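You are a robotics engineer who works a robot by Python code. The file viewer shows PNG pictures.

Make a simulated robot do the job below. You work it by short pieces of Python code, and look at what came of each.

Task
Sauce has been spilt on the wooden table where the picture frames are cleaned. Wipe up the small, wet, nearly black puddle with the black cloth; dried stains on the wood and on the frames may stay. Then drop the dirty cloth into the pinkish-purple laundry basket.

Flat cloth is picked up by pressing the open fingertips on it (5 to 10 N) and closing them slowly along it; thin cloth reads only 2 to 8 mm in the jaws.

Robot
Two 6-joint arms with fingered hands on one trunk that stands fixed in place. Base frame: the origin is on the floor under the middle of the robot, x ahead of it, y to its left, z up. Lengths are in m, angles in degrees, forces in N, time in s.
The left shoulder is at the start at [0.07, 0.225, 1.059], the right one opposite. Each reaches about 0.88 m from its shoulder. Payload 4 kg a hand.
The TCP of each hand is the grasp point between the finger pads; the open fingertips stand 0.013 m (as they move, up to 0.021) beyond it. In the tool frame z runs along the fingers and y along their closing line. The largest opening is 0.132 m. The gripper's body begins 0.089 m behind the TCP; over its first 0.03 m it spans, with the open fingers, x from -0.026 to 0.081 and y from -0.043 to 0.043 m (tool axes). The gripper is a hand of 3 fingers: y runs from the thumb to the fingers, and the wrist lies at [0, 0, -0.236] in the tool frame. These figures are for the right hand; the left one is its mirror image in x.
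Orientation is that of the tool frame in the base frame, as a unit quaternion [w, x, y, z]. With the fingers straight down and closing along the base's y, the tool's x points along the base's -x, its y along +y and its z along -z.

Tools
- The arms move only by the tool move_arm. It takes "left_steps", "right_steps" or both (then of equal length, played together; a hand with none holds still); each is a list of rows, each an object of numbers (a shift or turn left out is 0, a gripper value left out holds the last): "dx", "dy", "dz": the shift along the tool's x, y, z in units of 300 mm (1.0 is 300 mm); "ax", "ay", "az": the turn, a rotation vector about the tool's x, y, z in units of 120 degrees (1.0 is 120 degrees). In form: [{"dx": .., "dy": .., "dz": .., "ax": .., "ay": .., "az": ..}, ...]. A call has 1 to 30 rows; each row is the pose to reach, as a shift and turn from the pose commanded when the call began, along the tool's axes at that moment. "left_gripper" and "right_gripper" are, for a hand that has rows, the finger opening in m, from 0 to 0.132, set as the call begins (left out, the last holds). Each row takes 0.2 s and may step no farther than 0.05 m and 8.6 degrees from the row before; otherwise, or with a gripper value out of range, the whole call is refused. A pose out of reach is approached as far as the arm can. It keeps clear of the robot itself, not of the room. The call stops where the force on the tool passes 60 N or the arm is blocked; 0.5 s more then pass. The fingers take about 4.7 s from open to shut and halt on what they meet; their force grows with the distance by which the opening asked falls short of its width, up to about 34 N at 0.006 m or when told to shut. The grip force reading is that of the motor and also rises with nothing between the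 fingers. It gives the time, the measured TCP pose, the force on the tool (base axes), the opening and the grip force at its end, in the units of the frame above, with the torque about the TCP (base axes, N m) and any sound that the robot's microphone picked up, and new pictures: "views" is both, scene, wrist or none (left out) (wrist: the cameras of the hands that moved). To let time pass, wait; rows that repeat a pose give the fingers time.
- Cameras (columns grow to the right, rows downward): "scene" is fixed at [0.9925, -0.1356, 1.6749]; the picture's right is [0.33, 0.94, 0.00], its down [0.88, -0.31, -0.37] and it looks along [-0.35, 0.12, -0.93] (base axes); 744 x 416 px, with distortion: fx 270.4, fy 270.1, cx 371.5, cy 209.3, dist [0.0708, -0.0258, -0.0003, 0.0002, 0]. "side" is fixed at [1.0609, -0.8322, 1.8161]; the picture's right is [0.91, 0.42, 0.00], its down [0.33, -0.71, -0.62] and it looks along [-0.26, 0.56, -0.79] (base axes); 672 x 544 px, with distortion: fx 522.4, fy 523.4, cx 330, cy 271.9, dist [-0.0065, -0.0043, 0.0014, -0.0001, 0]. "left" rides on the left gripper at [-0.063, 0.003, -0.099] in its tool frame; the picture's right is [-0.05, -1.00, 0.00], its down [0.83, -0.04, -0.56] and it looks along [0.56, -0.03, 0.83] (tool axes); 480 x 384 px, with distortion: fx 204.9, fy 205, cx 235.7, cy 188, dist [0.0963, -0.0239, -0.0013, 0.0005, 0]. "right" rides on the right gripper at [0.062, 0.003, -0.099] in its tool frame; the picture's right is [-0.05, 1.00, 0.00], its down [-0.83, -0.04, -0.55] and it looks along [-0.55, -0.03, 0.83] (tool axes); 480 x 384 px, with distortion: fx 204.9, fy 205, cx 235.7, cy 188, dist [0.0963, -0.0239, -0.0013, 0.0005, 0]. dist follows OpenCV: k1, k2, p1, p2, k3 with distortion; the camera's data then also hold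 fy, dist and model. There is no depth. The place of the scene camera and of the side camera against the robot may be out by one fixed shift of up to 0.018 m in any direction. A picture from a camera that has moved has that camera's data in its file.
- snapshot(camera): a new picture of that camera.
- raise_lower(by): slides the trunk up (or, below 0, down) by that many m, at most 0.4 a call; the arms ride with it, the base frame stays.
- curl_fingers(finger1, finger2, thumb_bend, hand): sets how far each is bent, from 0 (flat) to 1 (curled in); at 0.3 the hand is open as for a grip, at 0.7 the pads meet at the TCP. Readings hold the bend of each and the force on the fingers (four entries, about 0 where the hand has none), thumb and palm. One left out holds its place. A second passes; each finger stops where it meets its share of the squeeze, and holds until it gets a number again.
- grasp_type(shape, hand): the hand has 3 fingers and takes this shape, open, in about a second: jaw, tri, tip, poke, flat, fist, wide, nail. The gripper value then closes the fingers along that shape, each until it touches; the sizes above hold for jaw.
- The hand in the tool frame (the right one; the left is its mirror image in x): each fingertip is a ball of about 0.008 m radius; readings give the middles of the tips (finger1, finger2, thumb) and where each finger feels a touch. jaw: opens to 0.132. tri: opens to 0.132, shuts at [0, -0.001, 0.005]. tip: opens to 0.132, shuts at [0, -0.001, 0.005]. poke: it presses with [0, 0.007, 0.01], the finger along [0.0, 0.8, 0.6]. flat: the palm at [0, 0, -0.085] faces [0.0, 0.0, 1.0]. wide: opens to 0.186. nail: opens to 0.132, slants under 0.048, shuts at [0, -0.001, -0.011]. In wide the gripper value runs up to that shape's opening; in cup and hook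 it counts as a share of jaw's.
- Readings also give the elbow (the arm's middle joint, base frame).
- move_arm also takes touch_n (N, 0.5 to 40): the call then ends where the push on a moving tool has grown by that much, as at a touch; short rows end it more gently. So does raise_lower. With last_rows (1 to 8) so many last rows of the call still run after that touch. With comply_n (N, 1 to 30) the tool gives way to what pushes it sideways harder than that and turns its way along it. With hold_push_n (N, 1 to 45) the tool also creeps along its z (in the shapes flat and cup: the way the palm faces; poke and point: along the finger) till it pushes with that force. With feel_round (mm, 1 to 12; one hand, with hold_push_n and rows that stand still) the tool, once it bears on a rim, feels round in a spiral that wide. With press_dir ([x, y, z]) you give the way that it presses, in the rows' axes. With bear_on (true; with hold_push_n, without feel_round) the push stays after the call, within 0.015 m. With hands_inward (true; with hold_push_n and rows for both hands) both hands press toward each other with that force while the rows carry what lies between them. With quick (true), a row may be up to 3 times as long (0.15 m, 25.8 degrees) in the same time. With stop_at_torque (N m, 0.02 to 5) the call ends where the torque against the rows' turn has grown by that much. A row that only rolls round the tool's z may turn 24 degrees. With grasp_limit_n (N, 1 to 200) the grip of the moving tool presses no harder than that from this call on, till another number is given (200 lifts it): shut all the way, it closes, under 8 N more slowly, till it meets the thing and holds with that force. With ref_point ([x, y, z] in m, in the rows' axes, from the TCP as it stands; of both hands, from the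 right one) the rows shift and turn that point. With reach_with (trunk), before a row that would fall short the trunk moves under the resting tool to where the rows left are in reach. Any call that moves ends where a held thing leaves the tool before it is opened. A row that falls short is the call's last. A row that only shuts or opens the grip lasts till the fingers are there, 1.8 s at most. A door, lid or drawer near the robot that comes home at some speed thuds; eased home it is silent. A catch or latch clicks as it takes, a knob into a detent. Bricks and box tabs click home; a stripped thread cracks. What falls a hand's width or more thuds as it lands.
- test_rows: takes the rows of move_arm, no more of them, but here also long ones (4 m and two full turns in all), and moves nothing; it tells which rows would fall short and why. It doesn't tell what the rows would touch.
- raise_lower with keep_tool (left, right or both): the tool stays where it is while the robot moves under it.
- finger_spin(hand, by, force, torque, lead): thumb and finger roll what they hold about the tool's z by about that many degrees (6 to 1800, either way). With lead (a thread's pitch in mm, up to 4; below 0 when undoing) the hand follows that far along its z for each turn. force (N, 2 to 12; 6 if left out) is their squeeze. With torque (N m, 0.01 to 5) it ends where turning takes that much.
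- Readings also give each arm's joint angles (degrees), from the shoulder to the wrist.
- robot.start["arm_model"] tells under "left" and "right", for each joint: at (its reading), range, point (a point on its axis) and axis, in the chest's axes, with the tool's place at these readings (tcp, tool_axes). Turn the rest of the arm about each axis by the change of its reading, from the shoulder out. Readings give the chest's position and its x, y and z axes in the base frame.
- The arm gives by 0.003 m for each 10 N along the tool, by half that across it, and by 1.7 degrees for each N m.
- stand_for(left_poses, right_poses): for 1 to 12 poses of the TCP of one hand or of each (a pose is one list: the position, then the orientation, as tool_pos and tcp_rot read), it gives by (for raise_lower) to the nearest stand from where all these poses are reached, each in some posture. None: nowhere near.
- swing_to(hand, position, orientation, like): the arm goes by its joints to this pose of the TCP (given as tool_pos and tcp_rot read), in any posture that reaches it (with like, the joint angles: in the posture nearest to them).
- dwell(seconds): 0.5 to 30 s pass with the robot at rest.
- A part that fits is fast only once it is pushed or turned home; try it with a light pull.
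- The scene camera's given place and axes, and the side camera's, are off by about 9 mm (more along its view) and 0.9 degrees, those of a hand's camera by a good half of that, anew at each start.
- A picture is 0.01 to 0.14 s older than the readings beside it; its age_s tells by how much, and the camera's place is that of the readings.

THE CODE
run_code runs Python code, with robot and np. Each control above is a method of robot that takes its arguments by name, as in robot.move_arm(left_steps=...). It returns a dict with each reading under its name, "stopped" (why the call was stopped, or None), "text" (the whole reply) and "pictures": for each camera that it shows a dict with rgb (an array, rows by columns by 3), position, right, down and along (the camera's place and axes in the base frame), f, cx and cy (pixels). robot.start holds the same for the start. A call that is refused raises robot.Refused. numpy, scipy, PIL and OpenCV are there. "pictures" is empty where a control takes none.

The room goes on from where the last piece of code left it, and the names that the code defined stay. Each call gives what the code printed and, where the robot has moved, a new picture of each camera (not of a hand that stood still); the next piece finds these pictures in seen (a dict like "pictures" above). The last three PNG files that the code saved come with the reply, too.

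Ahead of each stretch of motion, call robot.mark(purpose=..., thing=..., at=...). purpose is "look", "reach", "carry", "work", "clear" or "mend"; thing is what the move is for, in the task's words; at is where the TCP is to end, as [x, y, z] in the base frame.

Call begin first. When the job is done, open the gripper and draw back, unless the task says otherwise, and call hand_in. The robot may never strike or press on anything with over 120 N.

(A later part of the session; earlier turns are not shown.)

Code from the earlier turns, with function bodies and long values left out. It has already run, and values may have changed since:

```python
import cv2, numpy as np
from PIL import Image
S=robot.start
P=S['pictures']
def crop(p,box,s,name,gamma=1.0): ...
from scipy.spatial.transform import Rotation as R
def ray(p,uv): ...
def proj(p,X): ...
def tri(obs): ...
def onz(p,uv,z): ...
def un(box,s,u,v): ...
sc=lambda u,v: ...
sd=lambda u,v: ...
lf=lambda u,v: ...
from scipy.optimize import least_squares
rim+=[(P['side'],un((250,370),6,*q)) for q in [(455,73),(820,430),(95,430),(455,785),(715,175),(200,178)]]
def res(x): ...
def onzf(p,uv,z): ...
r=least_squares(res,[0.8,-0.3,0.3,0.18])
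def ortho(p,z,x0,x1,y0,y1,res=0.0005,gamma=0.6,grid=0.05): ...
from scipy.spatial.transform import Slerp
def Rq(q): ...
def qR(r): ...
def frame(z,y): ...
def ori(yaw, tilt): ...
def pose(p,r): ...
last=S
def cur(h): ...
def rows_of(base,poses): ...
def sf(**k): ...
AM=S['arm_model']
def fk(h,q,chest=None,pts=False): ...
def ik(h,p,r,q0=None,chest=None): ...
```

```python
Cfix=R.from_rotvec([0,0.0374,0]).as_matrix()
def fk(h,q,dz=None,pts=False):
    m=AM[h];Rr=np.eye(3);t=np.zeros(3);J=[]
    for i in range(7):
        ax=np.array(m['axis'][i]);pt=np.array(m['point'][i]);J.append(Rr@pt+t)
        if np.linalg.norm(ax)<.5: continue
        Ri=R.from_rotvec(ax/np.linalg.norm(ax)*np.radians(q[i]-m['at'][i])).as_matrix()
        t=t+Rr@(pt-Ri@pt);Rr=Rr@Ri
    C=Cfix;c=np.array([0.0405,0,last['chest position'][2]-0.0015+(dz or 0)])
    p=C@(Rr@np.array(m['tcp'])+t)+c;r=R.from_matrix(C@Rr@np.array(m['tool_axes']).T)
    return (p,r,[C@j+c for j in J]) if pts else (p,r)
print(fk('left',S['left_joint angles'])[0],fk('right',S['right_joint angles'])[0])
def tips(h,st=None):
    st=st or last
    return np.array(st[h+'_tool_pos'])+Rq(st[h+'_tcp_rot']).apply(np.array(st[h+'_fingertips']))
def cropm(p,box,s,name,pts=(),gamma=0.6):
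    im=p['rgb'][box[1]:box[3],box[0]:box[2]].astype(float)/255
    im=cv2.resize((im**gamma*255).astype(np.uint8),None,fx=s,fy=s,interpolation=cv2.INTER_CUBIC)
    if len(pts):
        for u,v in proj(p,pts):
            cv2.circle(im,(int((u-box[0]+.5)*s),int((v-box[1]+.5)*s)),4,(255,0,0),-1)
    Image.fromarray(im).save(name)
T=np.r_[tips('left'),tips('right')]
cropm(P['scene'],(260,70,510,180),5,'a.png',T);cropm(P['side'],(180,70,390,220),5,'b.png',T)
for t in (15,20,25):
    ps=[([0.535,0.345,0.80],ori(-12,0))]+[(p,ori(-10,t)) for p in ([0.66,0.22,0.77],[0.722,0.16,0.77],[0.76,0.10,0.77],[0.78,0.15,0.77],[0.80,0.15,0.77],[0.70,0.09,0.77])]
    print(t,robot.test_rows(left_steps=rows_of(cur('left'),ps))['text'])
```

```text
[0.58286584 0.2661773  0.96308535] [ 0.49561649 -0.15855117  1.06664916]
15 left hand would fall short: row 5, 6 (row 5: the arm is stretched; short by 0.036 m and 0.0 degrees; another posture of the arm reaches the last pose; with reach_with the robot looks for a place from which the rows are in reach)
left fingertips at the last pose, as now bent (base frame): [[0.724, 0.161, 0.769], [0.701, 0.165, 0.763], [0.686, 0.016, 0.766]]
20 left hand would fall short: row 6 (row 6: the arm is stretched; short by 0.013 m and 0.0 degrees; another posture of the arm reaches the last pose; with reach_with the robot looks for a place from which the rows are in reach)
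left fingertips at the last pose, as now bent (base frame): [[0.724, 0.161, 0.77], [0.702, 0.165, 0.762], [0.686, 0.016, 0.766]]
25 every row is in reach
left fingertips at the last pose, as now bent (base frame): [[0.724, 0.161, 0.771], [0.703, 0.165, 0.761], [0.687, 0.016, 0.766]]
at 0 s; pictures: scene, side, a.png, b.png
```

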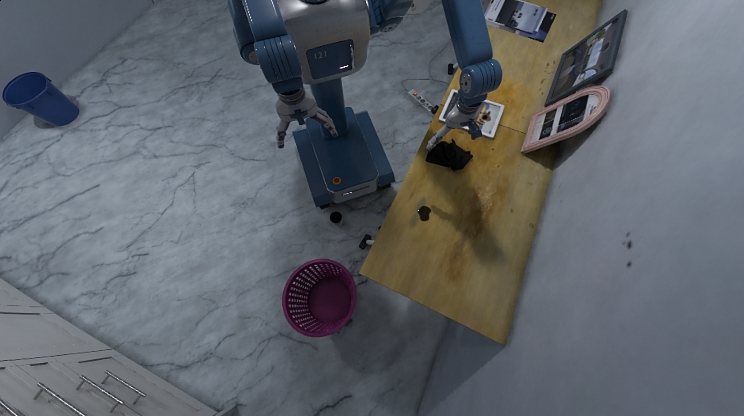

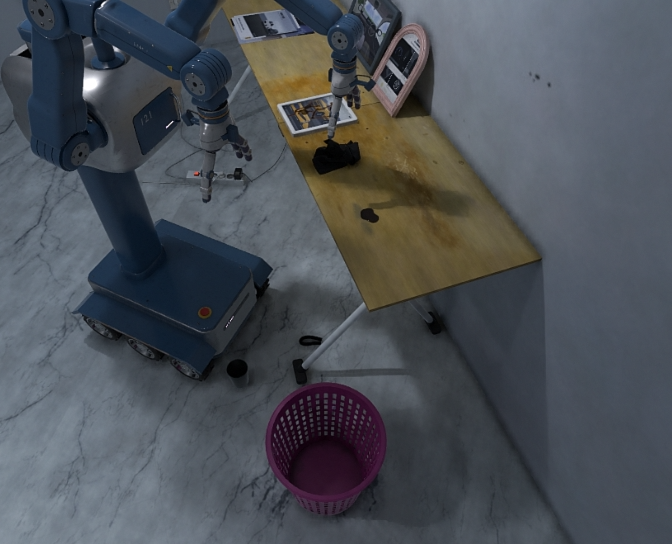

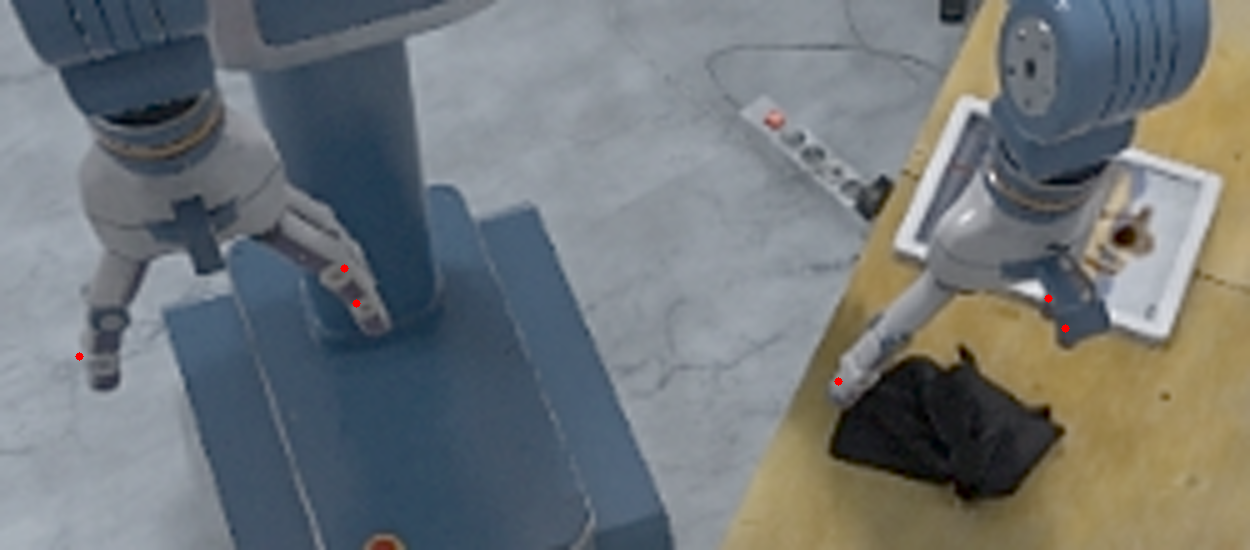

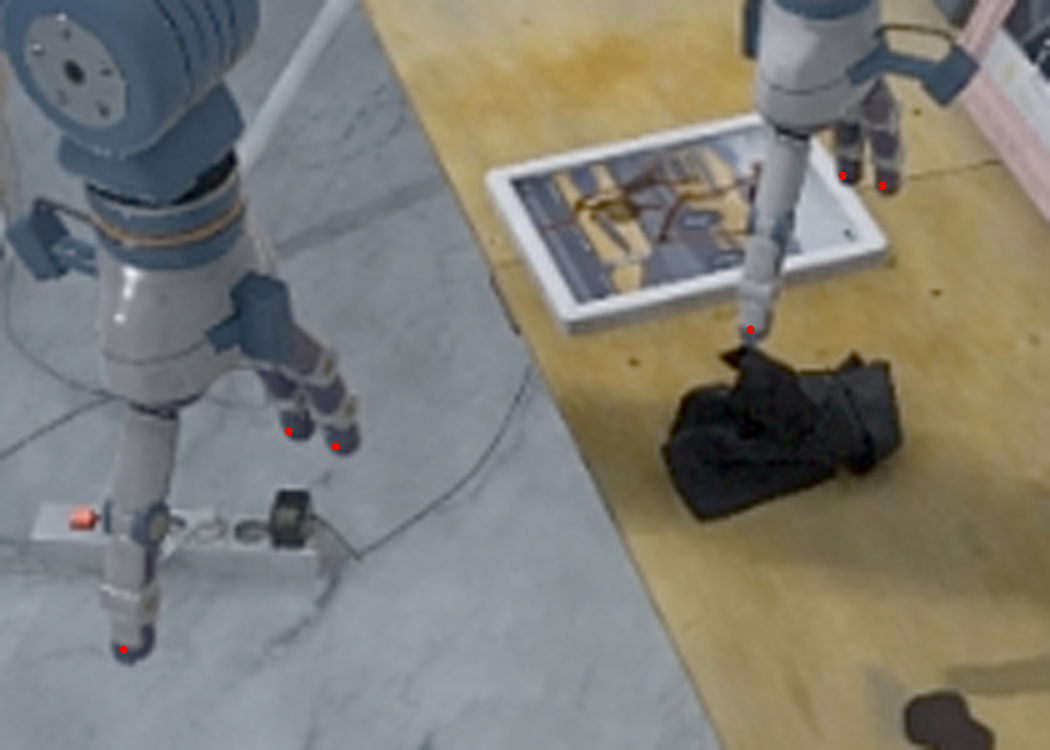

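```python
def show(r,h='left'):
    print('stopped:',r['stopped'],'t',r['t'])
    for k in ('tool_pos','tcp_rot','contact_force','grip_width','grip_force','finger forces','fingertips','joint angles'):
        print(' ',h,k,r.get(h+'_'+k))
    print('  chest',r.get('chest position'))
def path(base,wps,step=0.03,astep=6.0,n=None,ease=True):
    # smooth path through waypoints [(p,r)...]
    from scipy.interpolate import PchipInterpolator
    ps=np.array([base[0]]+[w[0] for w in wps],float);rs=R.concatenate([base[1]]+[w[1] for w in wps])
    seg=[max(np.linalg.norm(ps[i+1]-ps[i])/step,np.degrees((rs[i].inv()*rs[i+1]).magnitude())/astep,1e-3) for i in range(len(wps))]
    s=np.r_[0,np.cumsum(seg)]
    n=n or max(1,int(np.ceil(s[-1]*(1.25 if ease else 1))))
    u=np.arange(1,n+1)/n
    if ease: u=0.5*u+0.5*(3*u*u-2*u**3)
    u=np.clip(u*s[-1],0,s[-1])
    f=PchipInterpolator(s,ps);g=Slerp(s,rs)
    return [(f(t),g(t)) for t in u]
def mv(h,poses,base=None,**k):
    global last
    last=robot.move_arm(**{h+'_steps':rows_of(base or cur(h),poses)},**k);return last
robot.mark(purpose='reach',thing='black cloth',at=[0.535,0.345,0.77])
r=mv('left',path(cur('left'),[([0.543,0.333,0.885],ori(-10,0)),([0.535,0.345,0.83],ori(-12,0))]),left_gripper=0.11)
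show(r)
```

```text
stopped: None t 2.6
  left tool_pos [0.5353, 0.344, 0.8319]
  left tcp_rot [0.002, 0.105, 0.994, 0.0]
  left contact_force [-0.2, -0.6, 0.1]
  left grip_width 0.1104
  left grip_force 0.0
  left finger forces [0.0, 0.0, 0.1, 0.0, 0.0, 0.1]
  left fingertips [[-0.0117, 0.0627, 0.0063], [0.0124, 0.0632, 0.0058], [0.0002, -0.0642, 0.0036]]
  left joint angles [143.9, 23.4, 0.0, 99.1, -26.8, -44.5, 83.0]
  chest [0.0205, 0.0017, 1.0579]
at 3 s; pictures: scene, left, side
```

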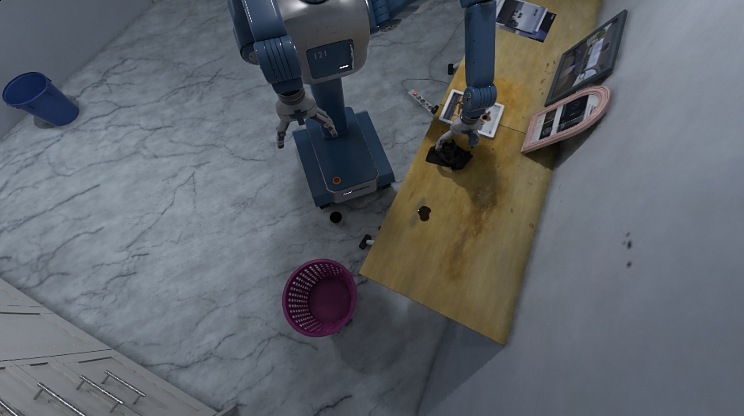

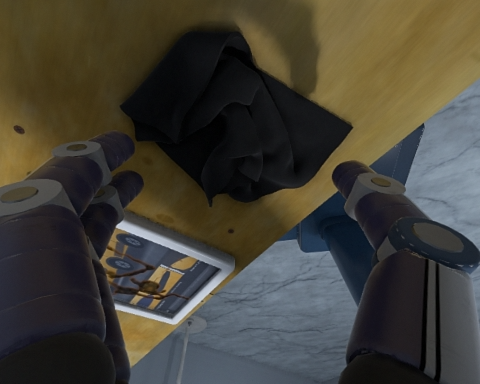

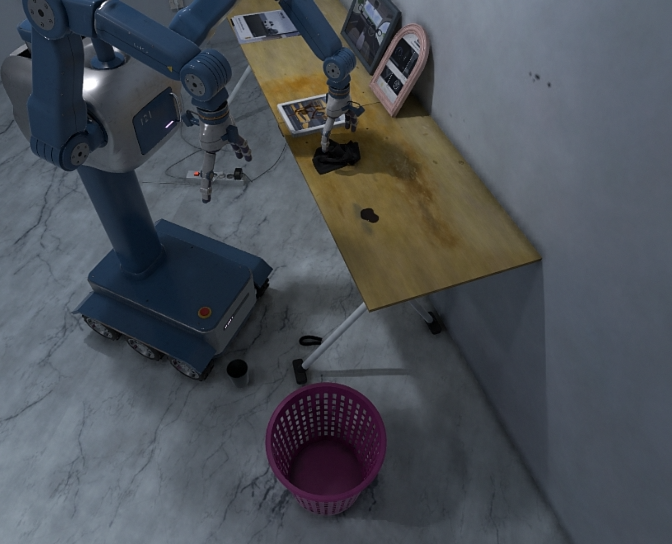

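```python
L1=seen['left']
print('dot',tri([(P['left'],(44,101)),(L1,(19,129))]))
print('dot2',tri([lf(473,772),(L1,(230,230.5))]))
print('corner',tri([lf(826,513),(L1,(353,127))]))
print('corner2',tri([lf(170,316),(L1,(120,106))]))
T=tips('left');T2=T.copy();T2[:,2]=0.755
cropm(L1,(90,10,390,240),3.5,'a.png',T2,0.45)
Image.fromarray(ortho(L1,0.755,0.40,0.66,0.2,0.5,res=0.0003,gamma=0.45)).save('b.png')
print(T)
```

```text
dot (array([0.5623, 0.5379, 0.7375]), [0.0002, 0.0002])
dot2 (array([0.4237, 0.3704, 0.7577]), [0.0005, 0.0005])
corner (array([0.5281, 0.2503, 0.7601]), [0.0008, 0.0008])
corner2 (array([0.5703, 0.4378, 0.7466]), [0.0009, 0.0009])
[[0.559867   0.40286898 0.82567297]
 [0.53640157 0.4083935  0.82607727]
 [0.52170509 0.28125721 0.82827224]]
at 3 s; pictures: a.png, b.png
```

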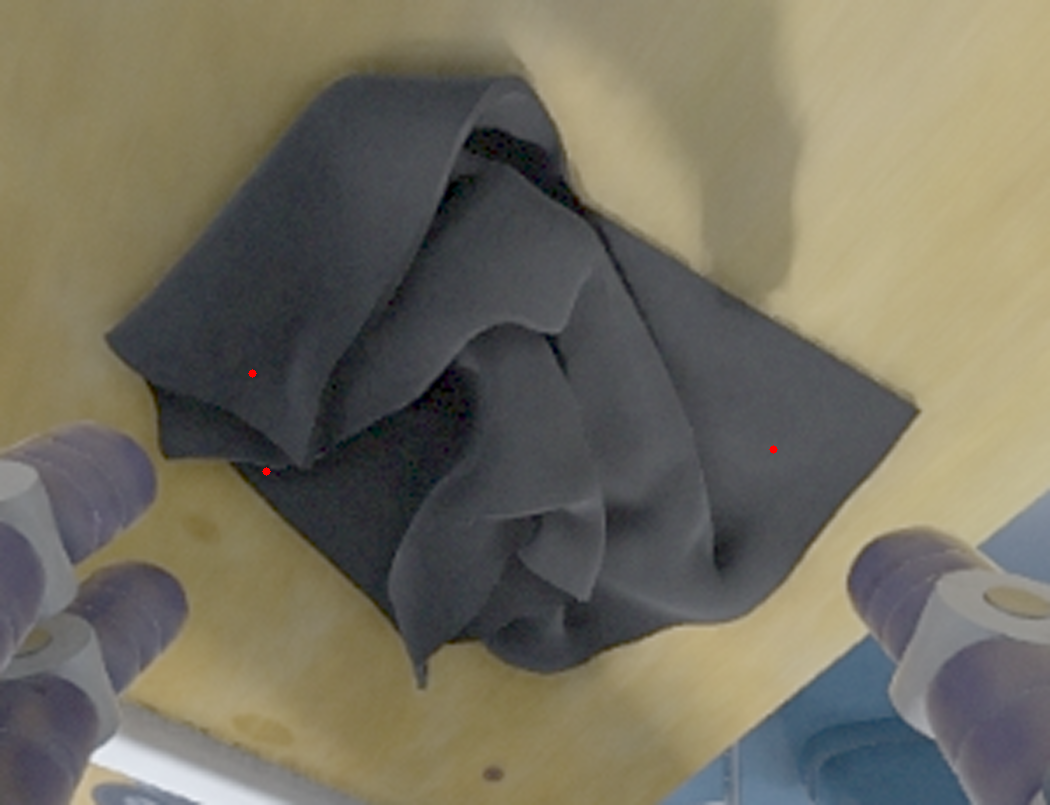

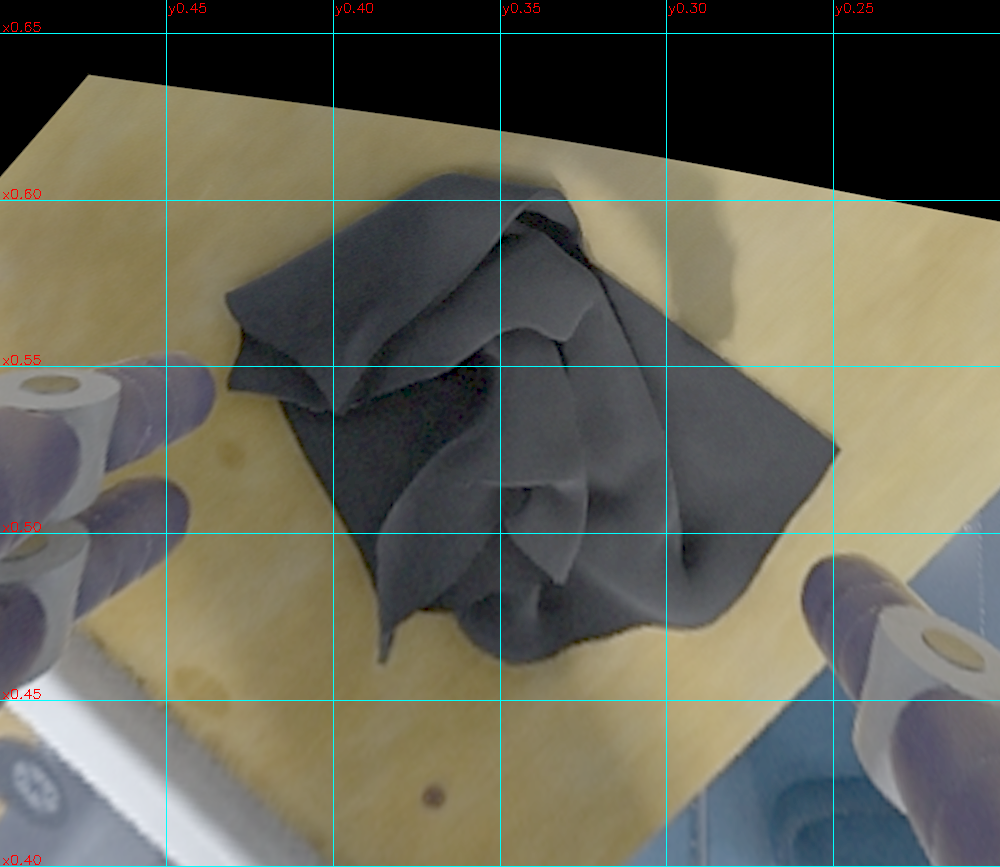

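```python
robot.mark(purpose='reach',thing='black cloth',at=[0.535,0.34,0.768])
o=ori(-12,0)
ps=[([0.535,y,z],o) for y,z in ((0.342,0.815),(0.34,0.80),(0.34,0.788),(0.34,0.782),(0.34,0.778),(0.34,0.775),(0.34,0.772),(0.34,0.769),(0.34,0.766),(0.34,0.763),(0.34,0.76),(0.34,0.757),(0.34,0.754),(0.34,0.751),(0.34,0.748))]
r=mv('left',ps,touch_n=4.0);show(r);print(r['text'])
```

```text
stopped: stopped in row 11 (left hand): the force on the tool changed by as much as was asked; the commanded pose now lies on the row's line, as far along as the tool got t 6.6
  left tool_pos [0.5343, 0.3416, 0.767]
  left tcp_rot [-0.002, 0.109, 0.994, 0.003]
  left contact_force [0.3, 0.4, 1.5]
  left grip_width 0.111
  left grip_force 0.0
  left finger forces [0.1, 0.0, 0.0, 0.1, 0.0, 0.0]
  left fingertips [[-0.0114, 0.0643, 0.0044], [0.0126, 0.0632, 0.005], [0.0002, -0.0642, 0.0036]]
  left joint angles [135.2, 22.2, 0.0, 98.7, -27.0, -36.4, 83.6]
  chest [0.0203, 0.0014, 1.0578]
t: 6.6
left_tool_pos: [0.5343, 0.3416, 0.767]
left_tcp_rot: [-0.002, 0.109, 0.994, 0.003]
left_contact_force: [0.3, 0.4, 1.5]
left_torque: [0.07, -0.02, -0.01]
left_grip_width: 0.111
left_grip_force: 0.0
left_shape: jaw
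left_bend: [0.36, 0.36, 0.36]
left_finger forces: [0.1, 0.0, 0.0, 0.1, 0.0, 0.0]
left_fingertips: [[-0.0114, 0.0643, 0.0044], [0.0126, 0.0632, 0.005], [0.0002, -0.0642, 0.0036]]
left_joint angles: [135.2, 22.2, 0.0, 98.7, -27.0, -36.4, 83.6]
left_elbow: [0.3025, 0.347, 1.2532]
right_tool_pos: [0.4943, -0.1589, 1.0645]
right_tcp_rot: [0.0, 0.002, 1.0, 0.001]
right_contact_force: [-0.1, 0.2, 0.2]
right_torque: [-0.03, 0.01, -0.05]
right_grip_width: 0.1315
right_grip_force: 0.1
right_shape: jaw
right_bend: [0.3, 0.3, 0.3]
right_finger forces: [0.0, 0.0, 0.0, 0.0, 0.0, 0.0]
right_fingertips: [[0.0123, 0.074, 0.0055], [-0.0121, 0.0734, 0.005], [-0.0002, -0.0751, 0.0033]]
right_joint angles: [169.5, -11.7, 0.0, 94.6, 11.9, -74.1, -90.7]
right_elbow: [0.157, -0.1616, 1.3638]
left joints allow a turn about the tool's z of: [250.0, -90.0]
trunk travel left (down, up): [-0.592, 0.248]
chest position: [0.0203, 0.0014, 1.0578]
chest axes: [[0.9998, 0.0003, -0.0188], [-0.0003, 1.0, 0.0002], [0.0188, -0.0002, 0.9998]]
stopped in row 11 (left hand): the force on the tool changed by as much as was asked; the commanded pose now lies on the row's line, as far along as the tool got
at 7 s; pictures: scene, left, side
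```

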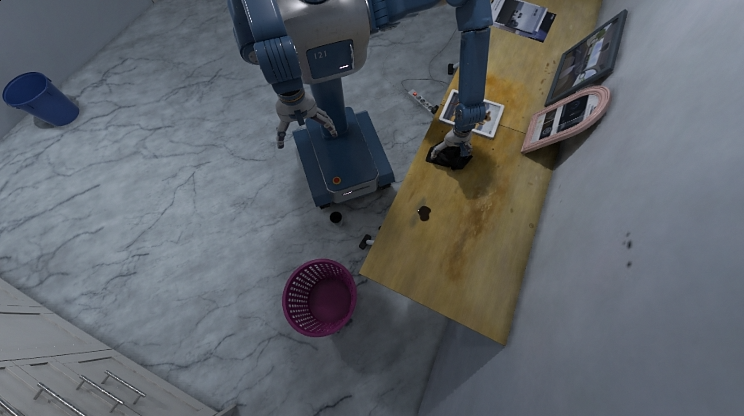

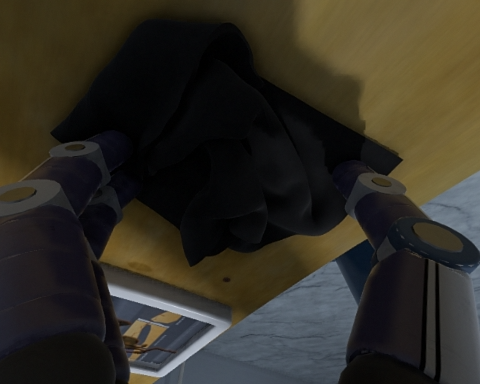

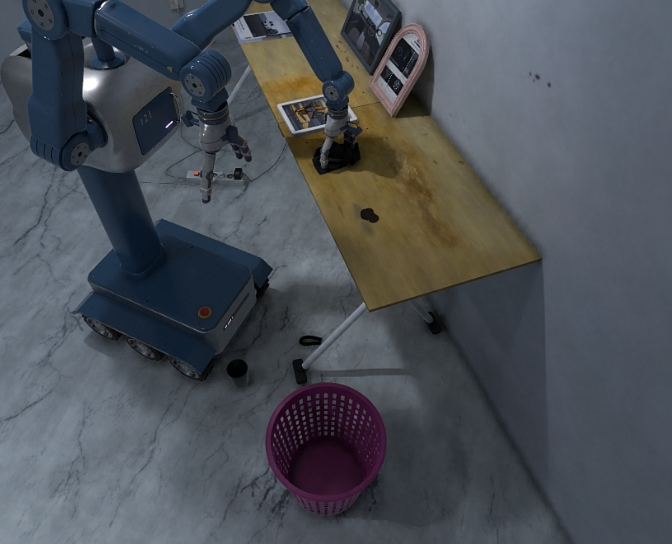

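```python
robot.mark(purpose='reach',thing='black cloth',at=[0.535,0.341,0.768])
last=r=robot.move_arm(left_steps=[{'dz':0.0}]*14,left_gripper=0.0,hold_push_n=6.0)
show(r)
```

```text
stopped: None t 12.9
  left tool_pos [0.5344, 0.3416, 0.7649]
  left tcp_rot [-0.001, 0.104, 0.995, 0.0]
  left contact_force [-0.2, 1.1, 5.2]
  left grip_width 0.017
  left grip_force 33.9
  left finger forces [0.0, 0.1, 0.1, 0.0, 0.0, 0.0]
  left fingertips [[-0.0117, 0.007, 0.0029], [0.0123, 0.0054, 0.0015], [-0.0003, -0.0149, 0.0006]]
  left joint angles [134.9, 22.5, 0.0, 98.5, -26.8, -36.0, 83.6]
  chest [0.0201, 0.0014, 1.0579]
at 13 s; pictures: scene, left, side
```

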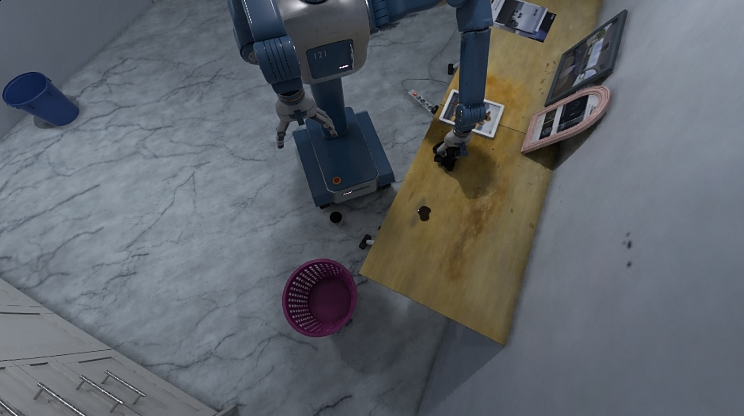

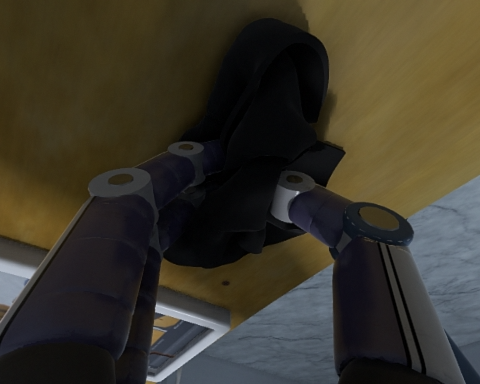

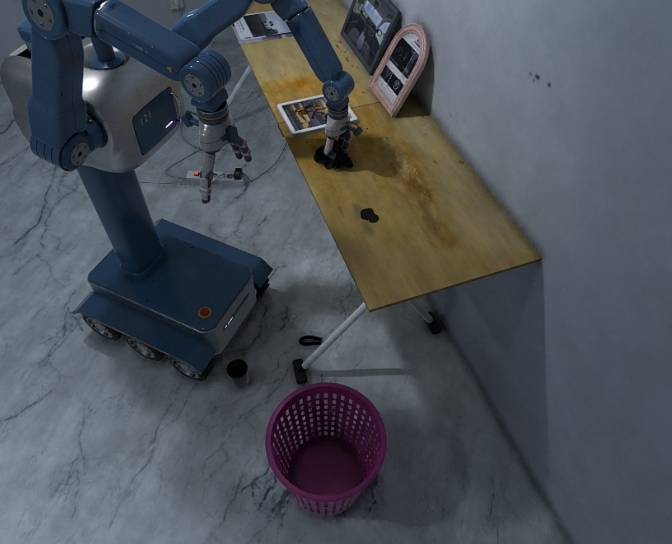

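```python
robot.mark(purpose='carry',thing='black cloth',at=[0.72,0.25,0.83])
W=ori(-5,18)
for p in ([0.725,0.25,0.77],[0.74,0.16,0.77],[0.75,0.08,0.77]): print(ik('left',p,W))
ps=path(cur('left'),[([0.545,0.338,0.82],ori(-12,1)),([0.63,0.30,0.86],ori(-8,10)),([0.72,0.25,0.835],W)],step=0.025)
print(robot.test_rows(left_steps=rows_of(cur('left'),ps+[([0.725,0.25,0.77],W),([0.75,0.08,0.77],W)]))['text'])
r=mv('left',ps);show(r)
```

```text
(array([118.2,   3.8,   0. ,  67.2,   1.8, -32.1,  80. ]), 0.0)
(array([115.1,  -6.7,   0. ,  60.5,   3.9, -35.5,  88.7]), 0.0)
(array([110.4, -14.6,   0. ,  49.5,   2.8, -41.5,  97.7]), 0.0)
every row is in reach
left fingertips at the last pose, as now bent (base frame): [[0.761, 0.085, 0.766], [0.738, 0.087, 0.761], [0.748, 0.065, 0.764]]
stopped: None t 16.2
  left tool_pos [0.7184, 0.2502, 0.8322]
  left tcp_rot [0.154, 0.047, 0.987, -0.005]
  left contact_force [-1.3, 0.0, -1.0]
  left grip_width 0.0146
  left grip_force 33.7
  left finger forces [0.0, 0.1, 0.1, 0.0, 0.1, 0.0]
  left fingertips [[-0.012, 0.0063, 0.0035], [0.0115, 0.0052, 0.0015], [-0.0003, -0.0149, 0.0006]]
  left joint angles [126.0, 3.8, 0.0, 70.4, 0.4, -36.8, 80.9]
  chest [0.0208, 0.0016, 1.0579]
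at 16 s; pictures: scene, left, side
```

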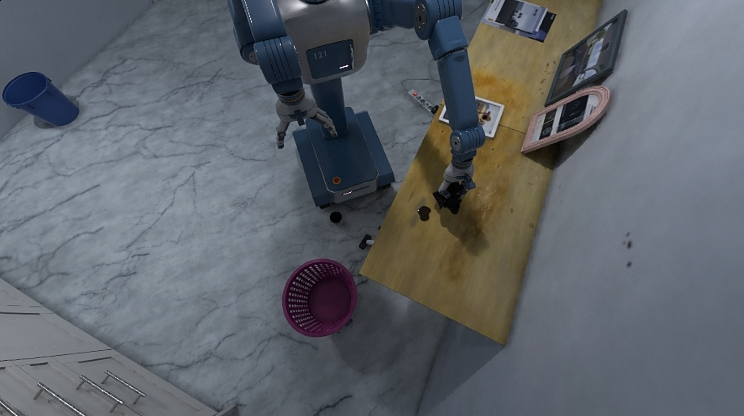

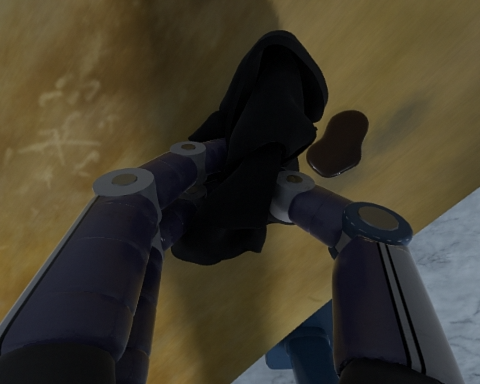

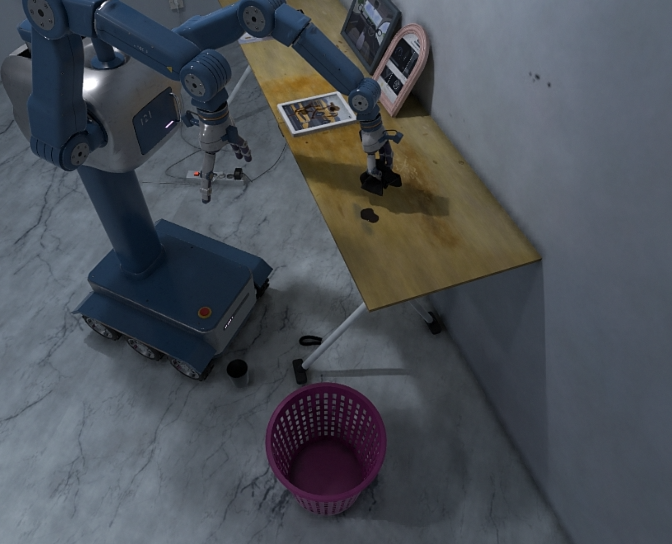

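```python
L2=seen['left'];pre=dict(seen)
Image.fromarray(ortho(L2,0.751,0.6,0.86,0.05,0.35,res=0.0003,gamma=0.5)).save('a.png')
cropm(seen['side'],(335,130,435,230),9,'b.png',tips('left'),0.5)
cropm(seen['scene'],(405,155,485,235),11,'c.png',tips('left'),0.5)
```

```text
at 16 s; pictures: a.png, b.png, c.png
```

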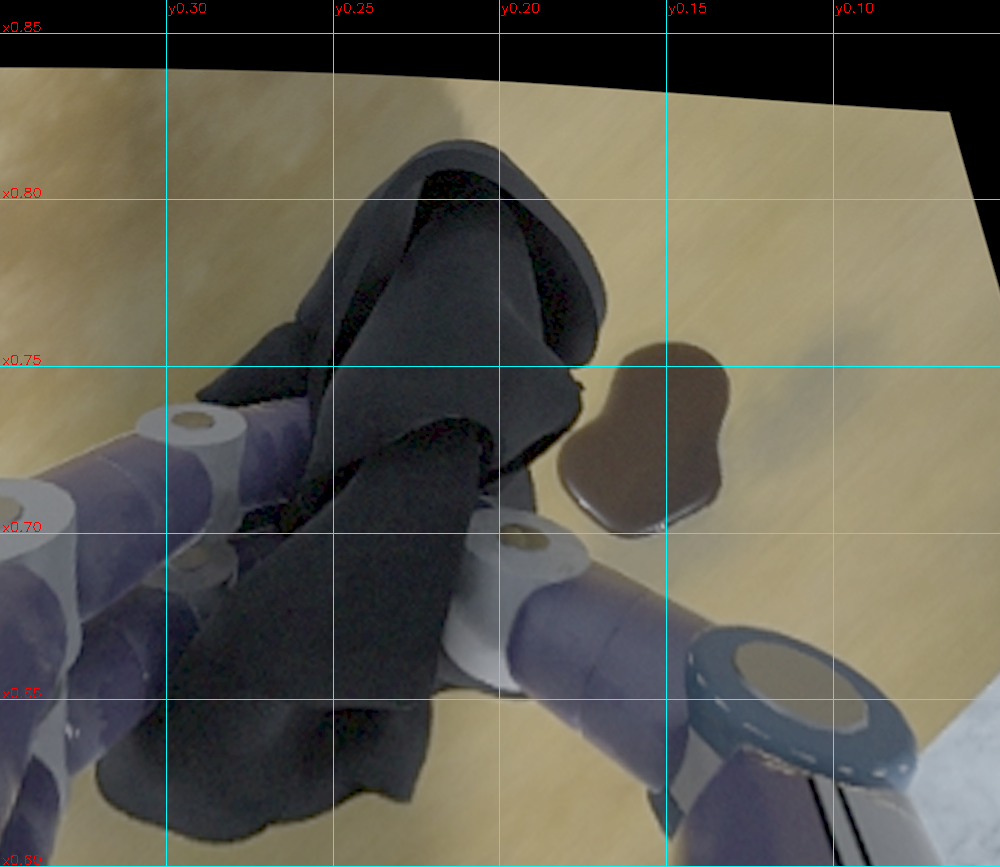

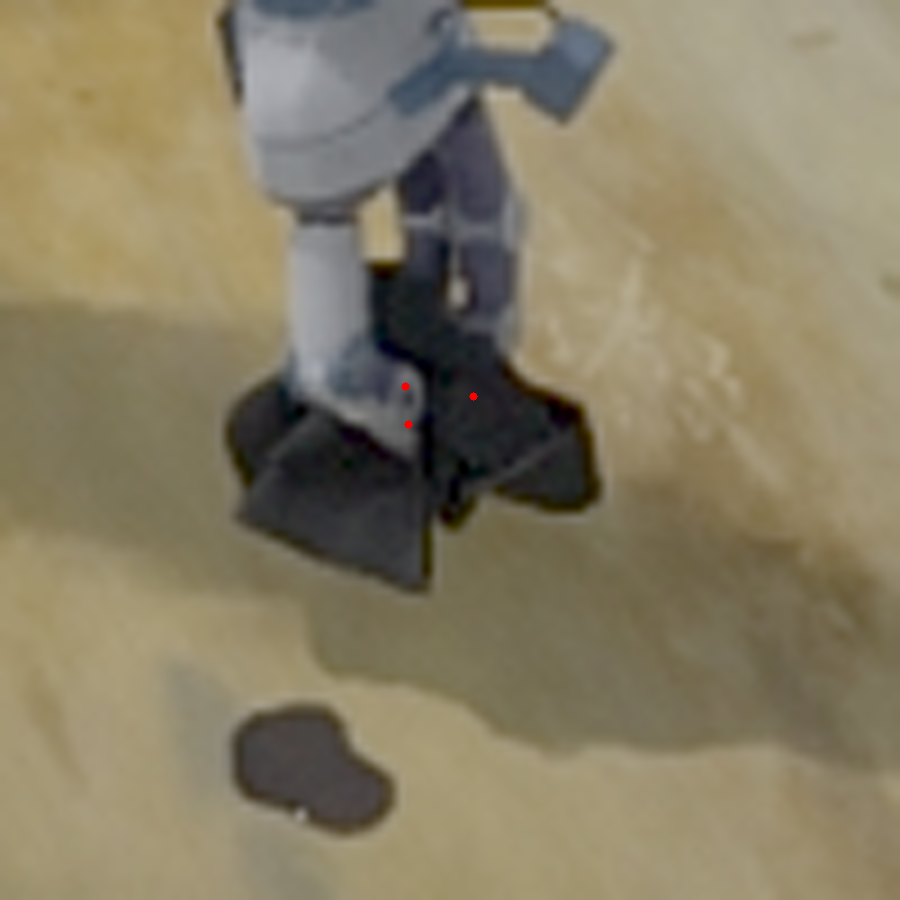

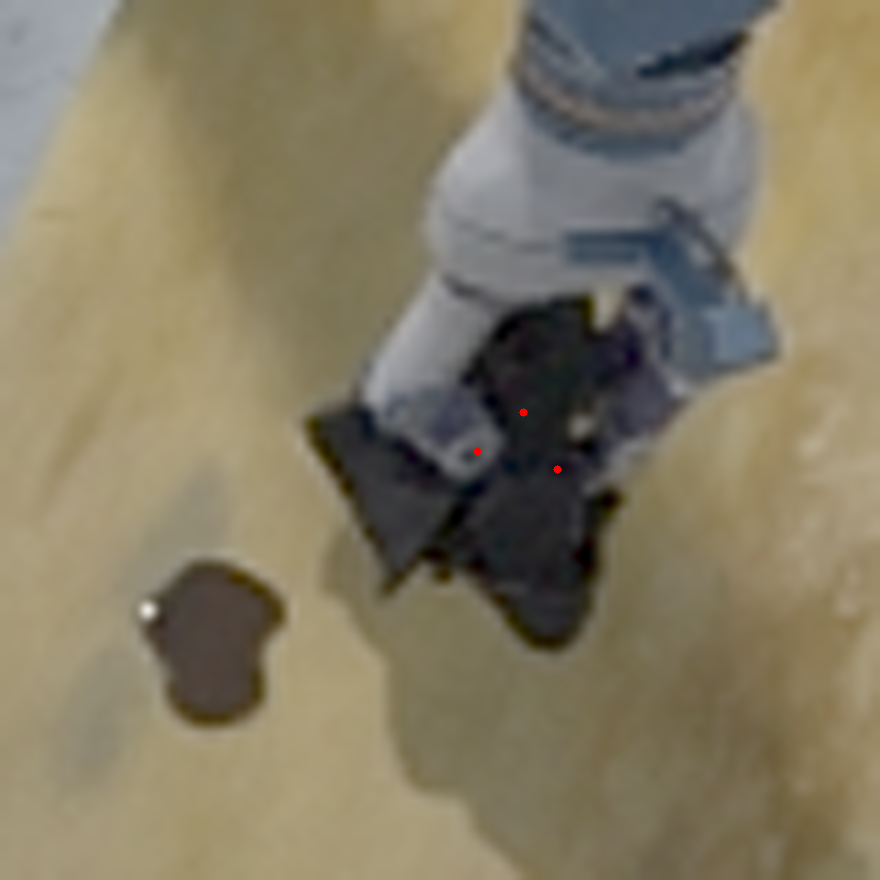

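```python
robot.mark(purpose='carry',thing='black cloth',at=[0.732,0.228,0.768])
W=ori(-5,16)
ps=[([0.727,0.238,0.808],ori(-5,17)),([0.732,0.23,0.785],W)]+[([0.732,0.228,z],W) for z in np.arange(0.779,0.755,-0.003)]
r=mv('left',ps,touch_n=3.0);show(r)
```

```text
stopped: stopped in row 9 (left hand): the force on the tool changed by as much as was asked; the commanded pose now lies on the row's line, as far along as the tool got t 20.5
  left tool_pos [0.7307, 0.2293, 0.7664]
  left tcp_rot [0.14, 0.04, 0.989, -0.006]
  left contact_force [0.1, 0.2, 2.1]
  left grip_width 0.0148
  left grip_force 34.2
  left finger forces [0.0, 0.0, 0.0, 0.0, 0.0, 0.0]
  left fingertips [[-0.012, 0.0063, 0.0035], [0.0112, 0.0043, 0.0009], [-0.0003, -0.0149, 0.0006]]
  left joint angles [115.4, 1.0, 0.0, 61.8, 2.0, -36.5, 83.0]
  chest [0.0205, 0.0016, 1.0578]
at 21 s; pictures: scene, left, side
```

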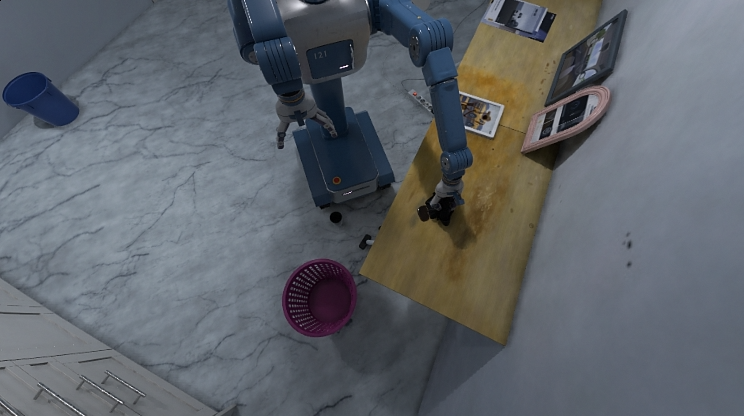

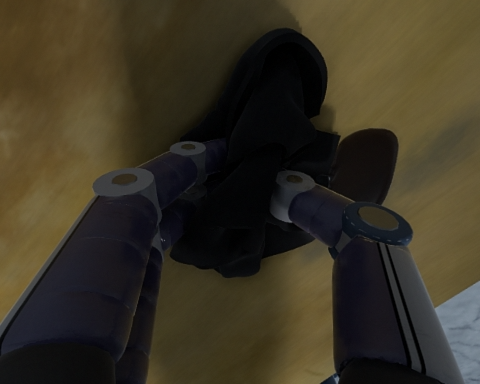

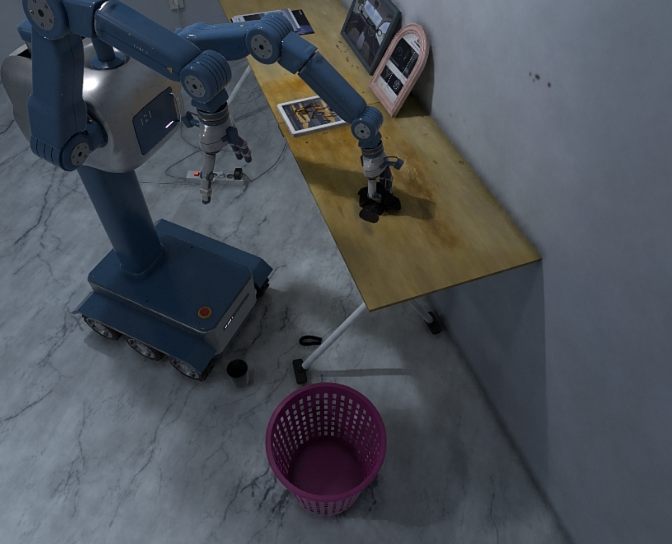

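```python
def wipe(xy,n,f=6.0,ease=True):
    b=cur('left');z=b[0][2]
    ps=path(b,[([x,y,z],b[1]) for x,y in xy],n=n,ease=ease)
    pd=[float(v) for v in b[1].inv().apply([0,0,-1])]
    robot.mark(purpose='work',thing='puddle of sauce',at=[float(xy[-1][0]),float(xy[-1][1]),float(z)])
    return mv('left',ps,hold_push_n=f,press_dir=pd)
r=wipe([(0.738,0.16),(0.742,0.085)],18);show(r)
```

```text
stopped: None t 25.9
  left tool_pos [0.7452, 0.0831, 0.7647]
  left tcp_rot [0.14, 0.04, 0.989, -0.005]
  left contact_force [-0.9, 1.8, 4.8]
  left grip_width 0.0149
  left grip_force 34.1
  left finger forces [0.1, 0.1, 0.0, 0.0, 0.0, 0.0]
  left fingertips [[-0.012, 0.0063, 0.0035], [0.0112, 0.0043, 0.0009], [-0.0003, -0.0149, 0.0006]]
  left joint angles [109.1, -14.1, 0.0, 47.8, 2.5, -43.9, 97.7]
  chest [0.0198, 0.0002, 1.059]
at 26 s; pictures: scene, left, side
```

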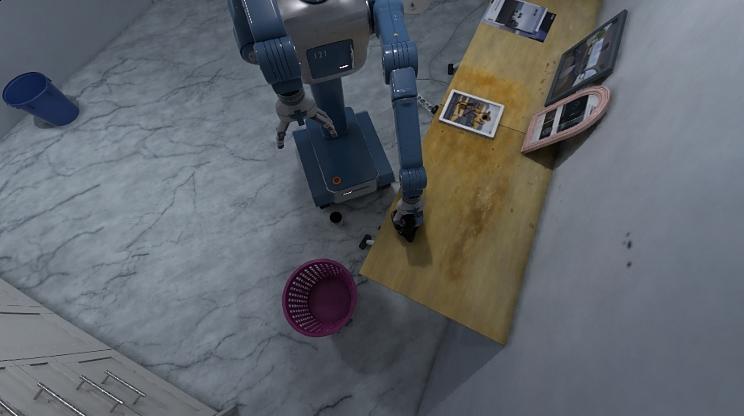

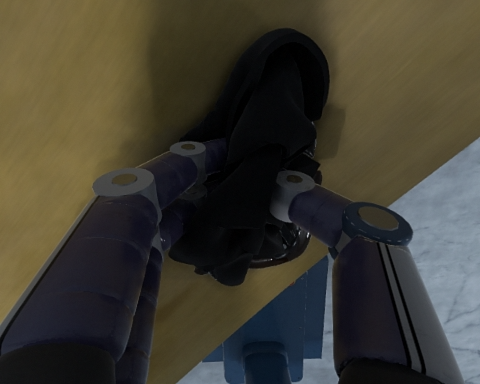

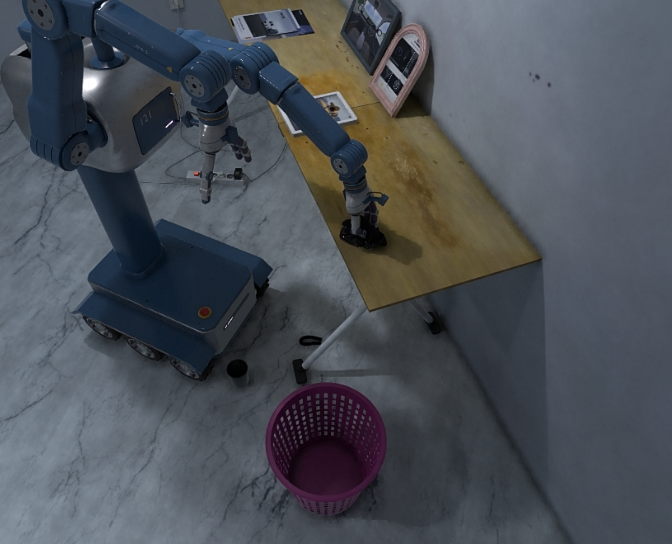

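```python
def maps(g=0.05):
    for n,k in zip('abc',['scene','side','left']):
        Image.fromarray(ortho(seen[k],0.751,0.6,0.86,0.0,0.32,res=0.00035,gamma=0.55,grid=g)).save(n+'.png')
maps()
```

```text
at 26 s; pictures: a.png, b.png, c.png
```

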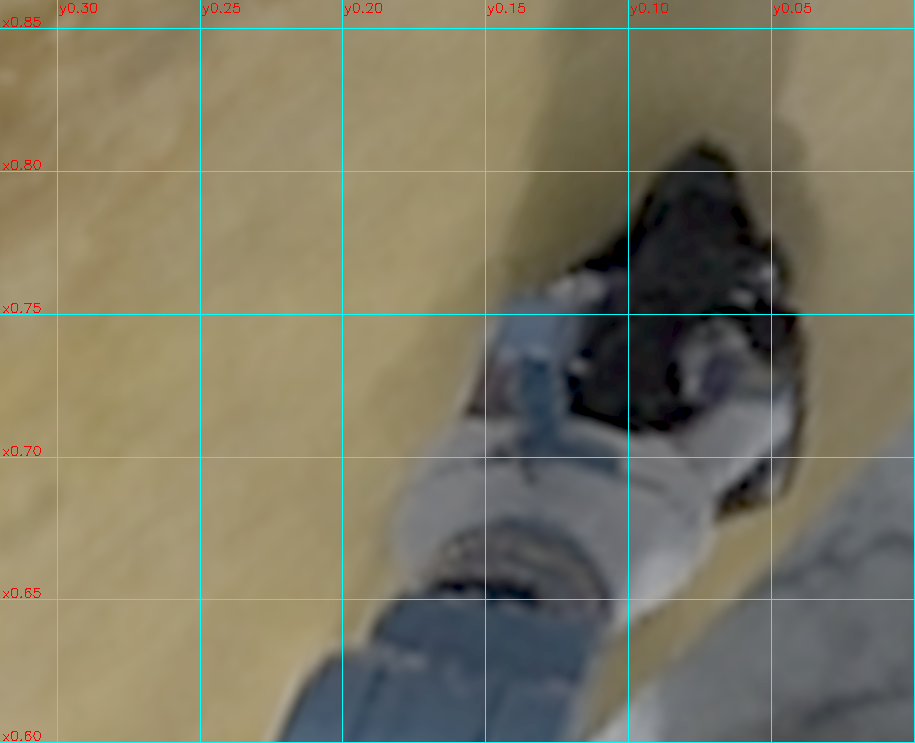

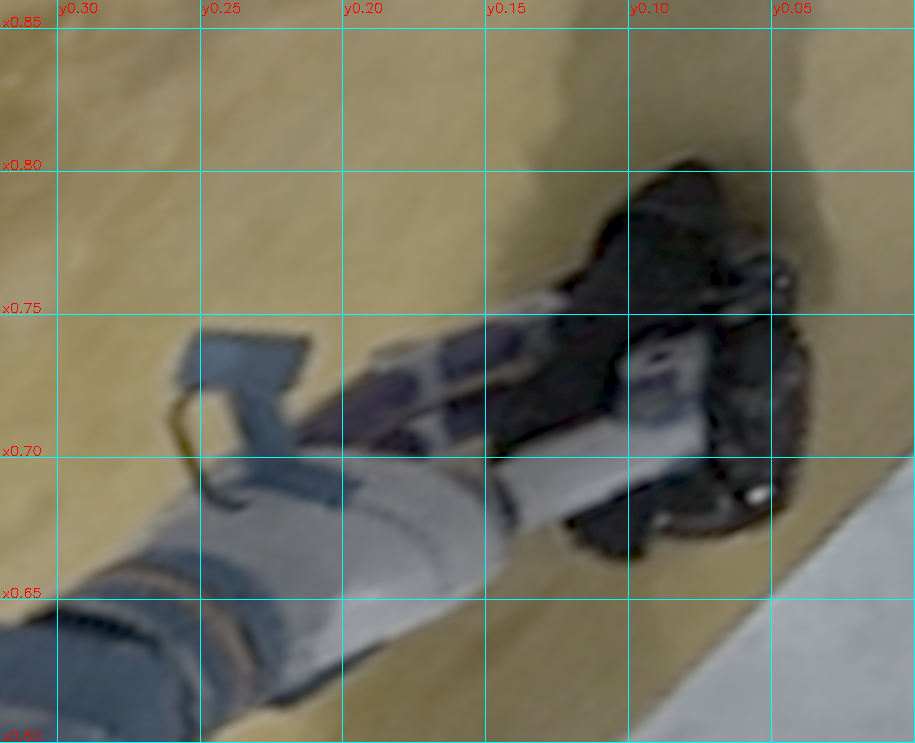

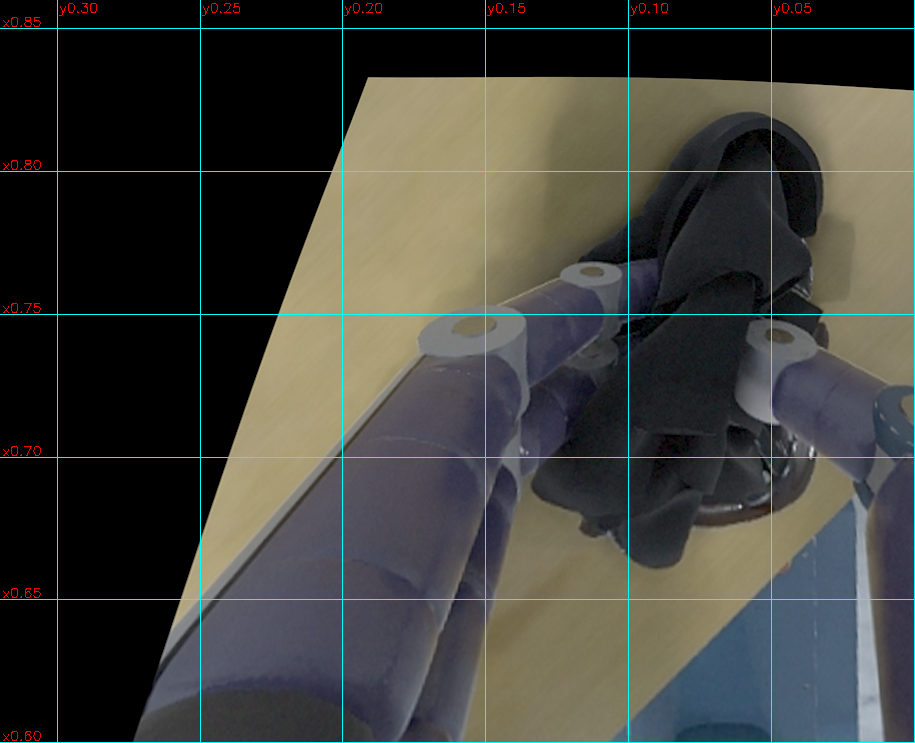

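```python
cropm(seen['left'],(200,110,380,300),5.5,'a.png',(),0.45)
cropm(seen['side'],(325,200,400,265),13,'b.png',(),0.5)
cropm(seen['scene'],(380,195,435,255),16,'c.png',(),0.5)
```

```text
at 26 s; pictures: a.png, b.png, c.png
```

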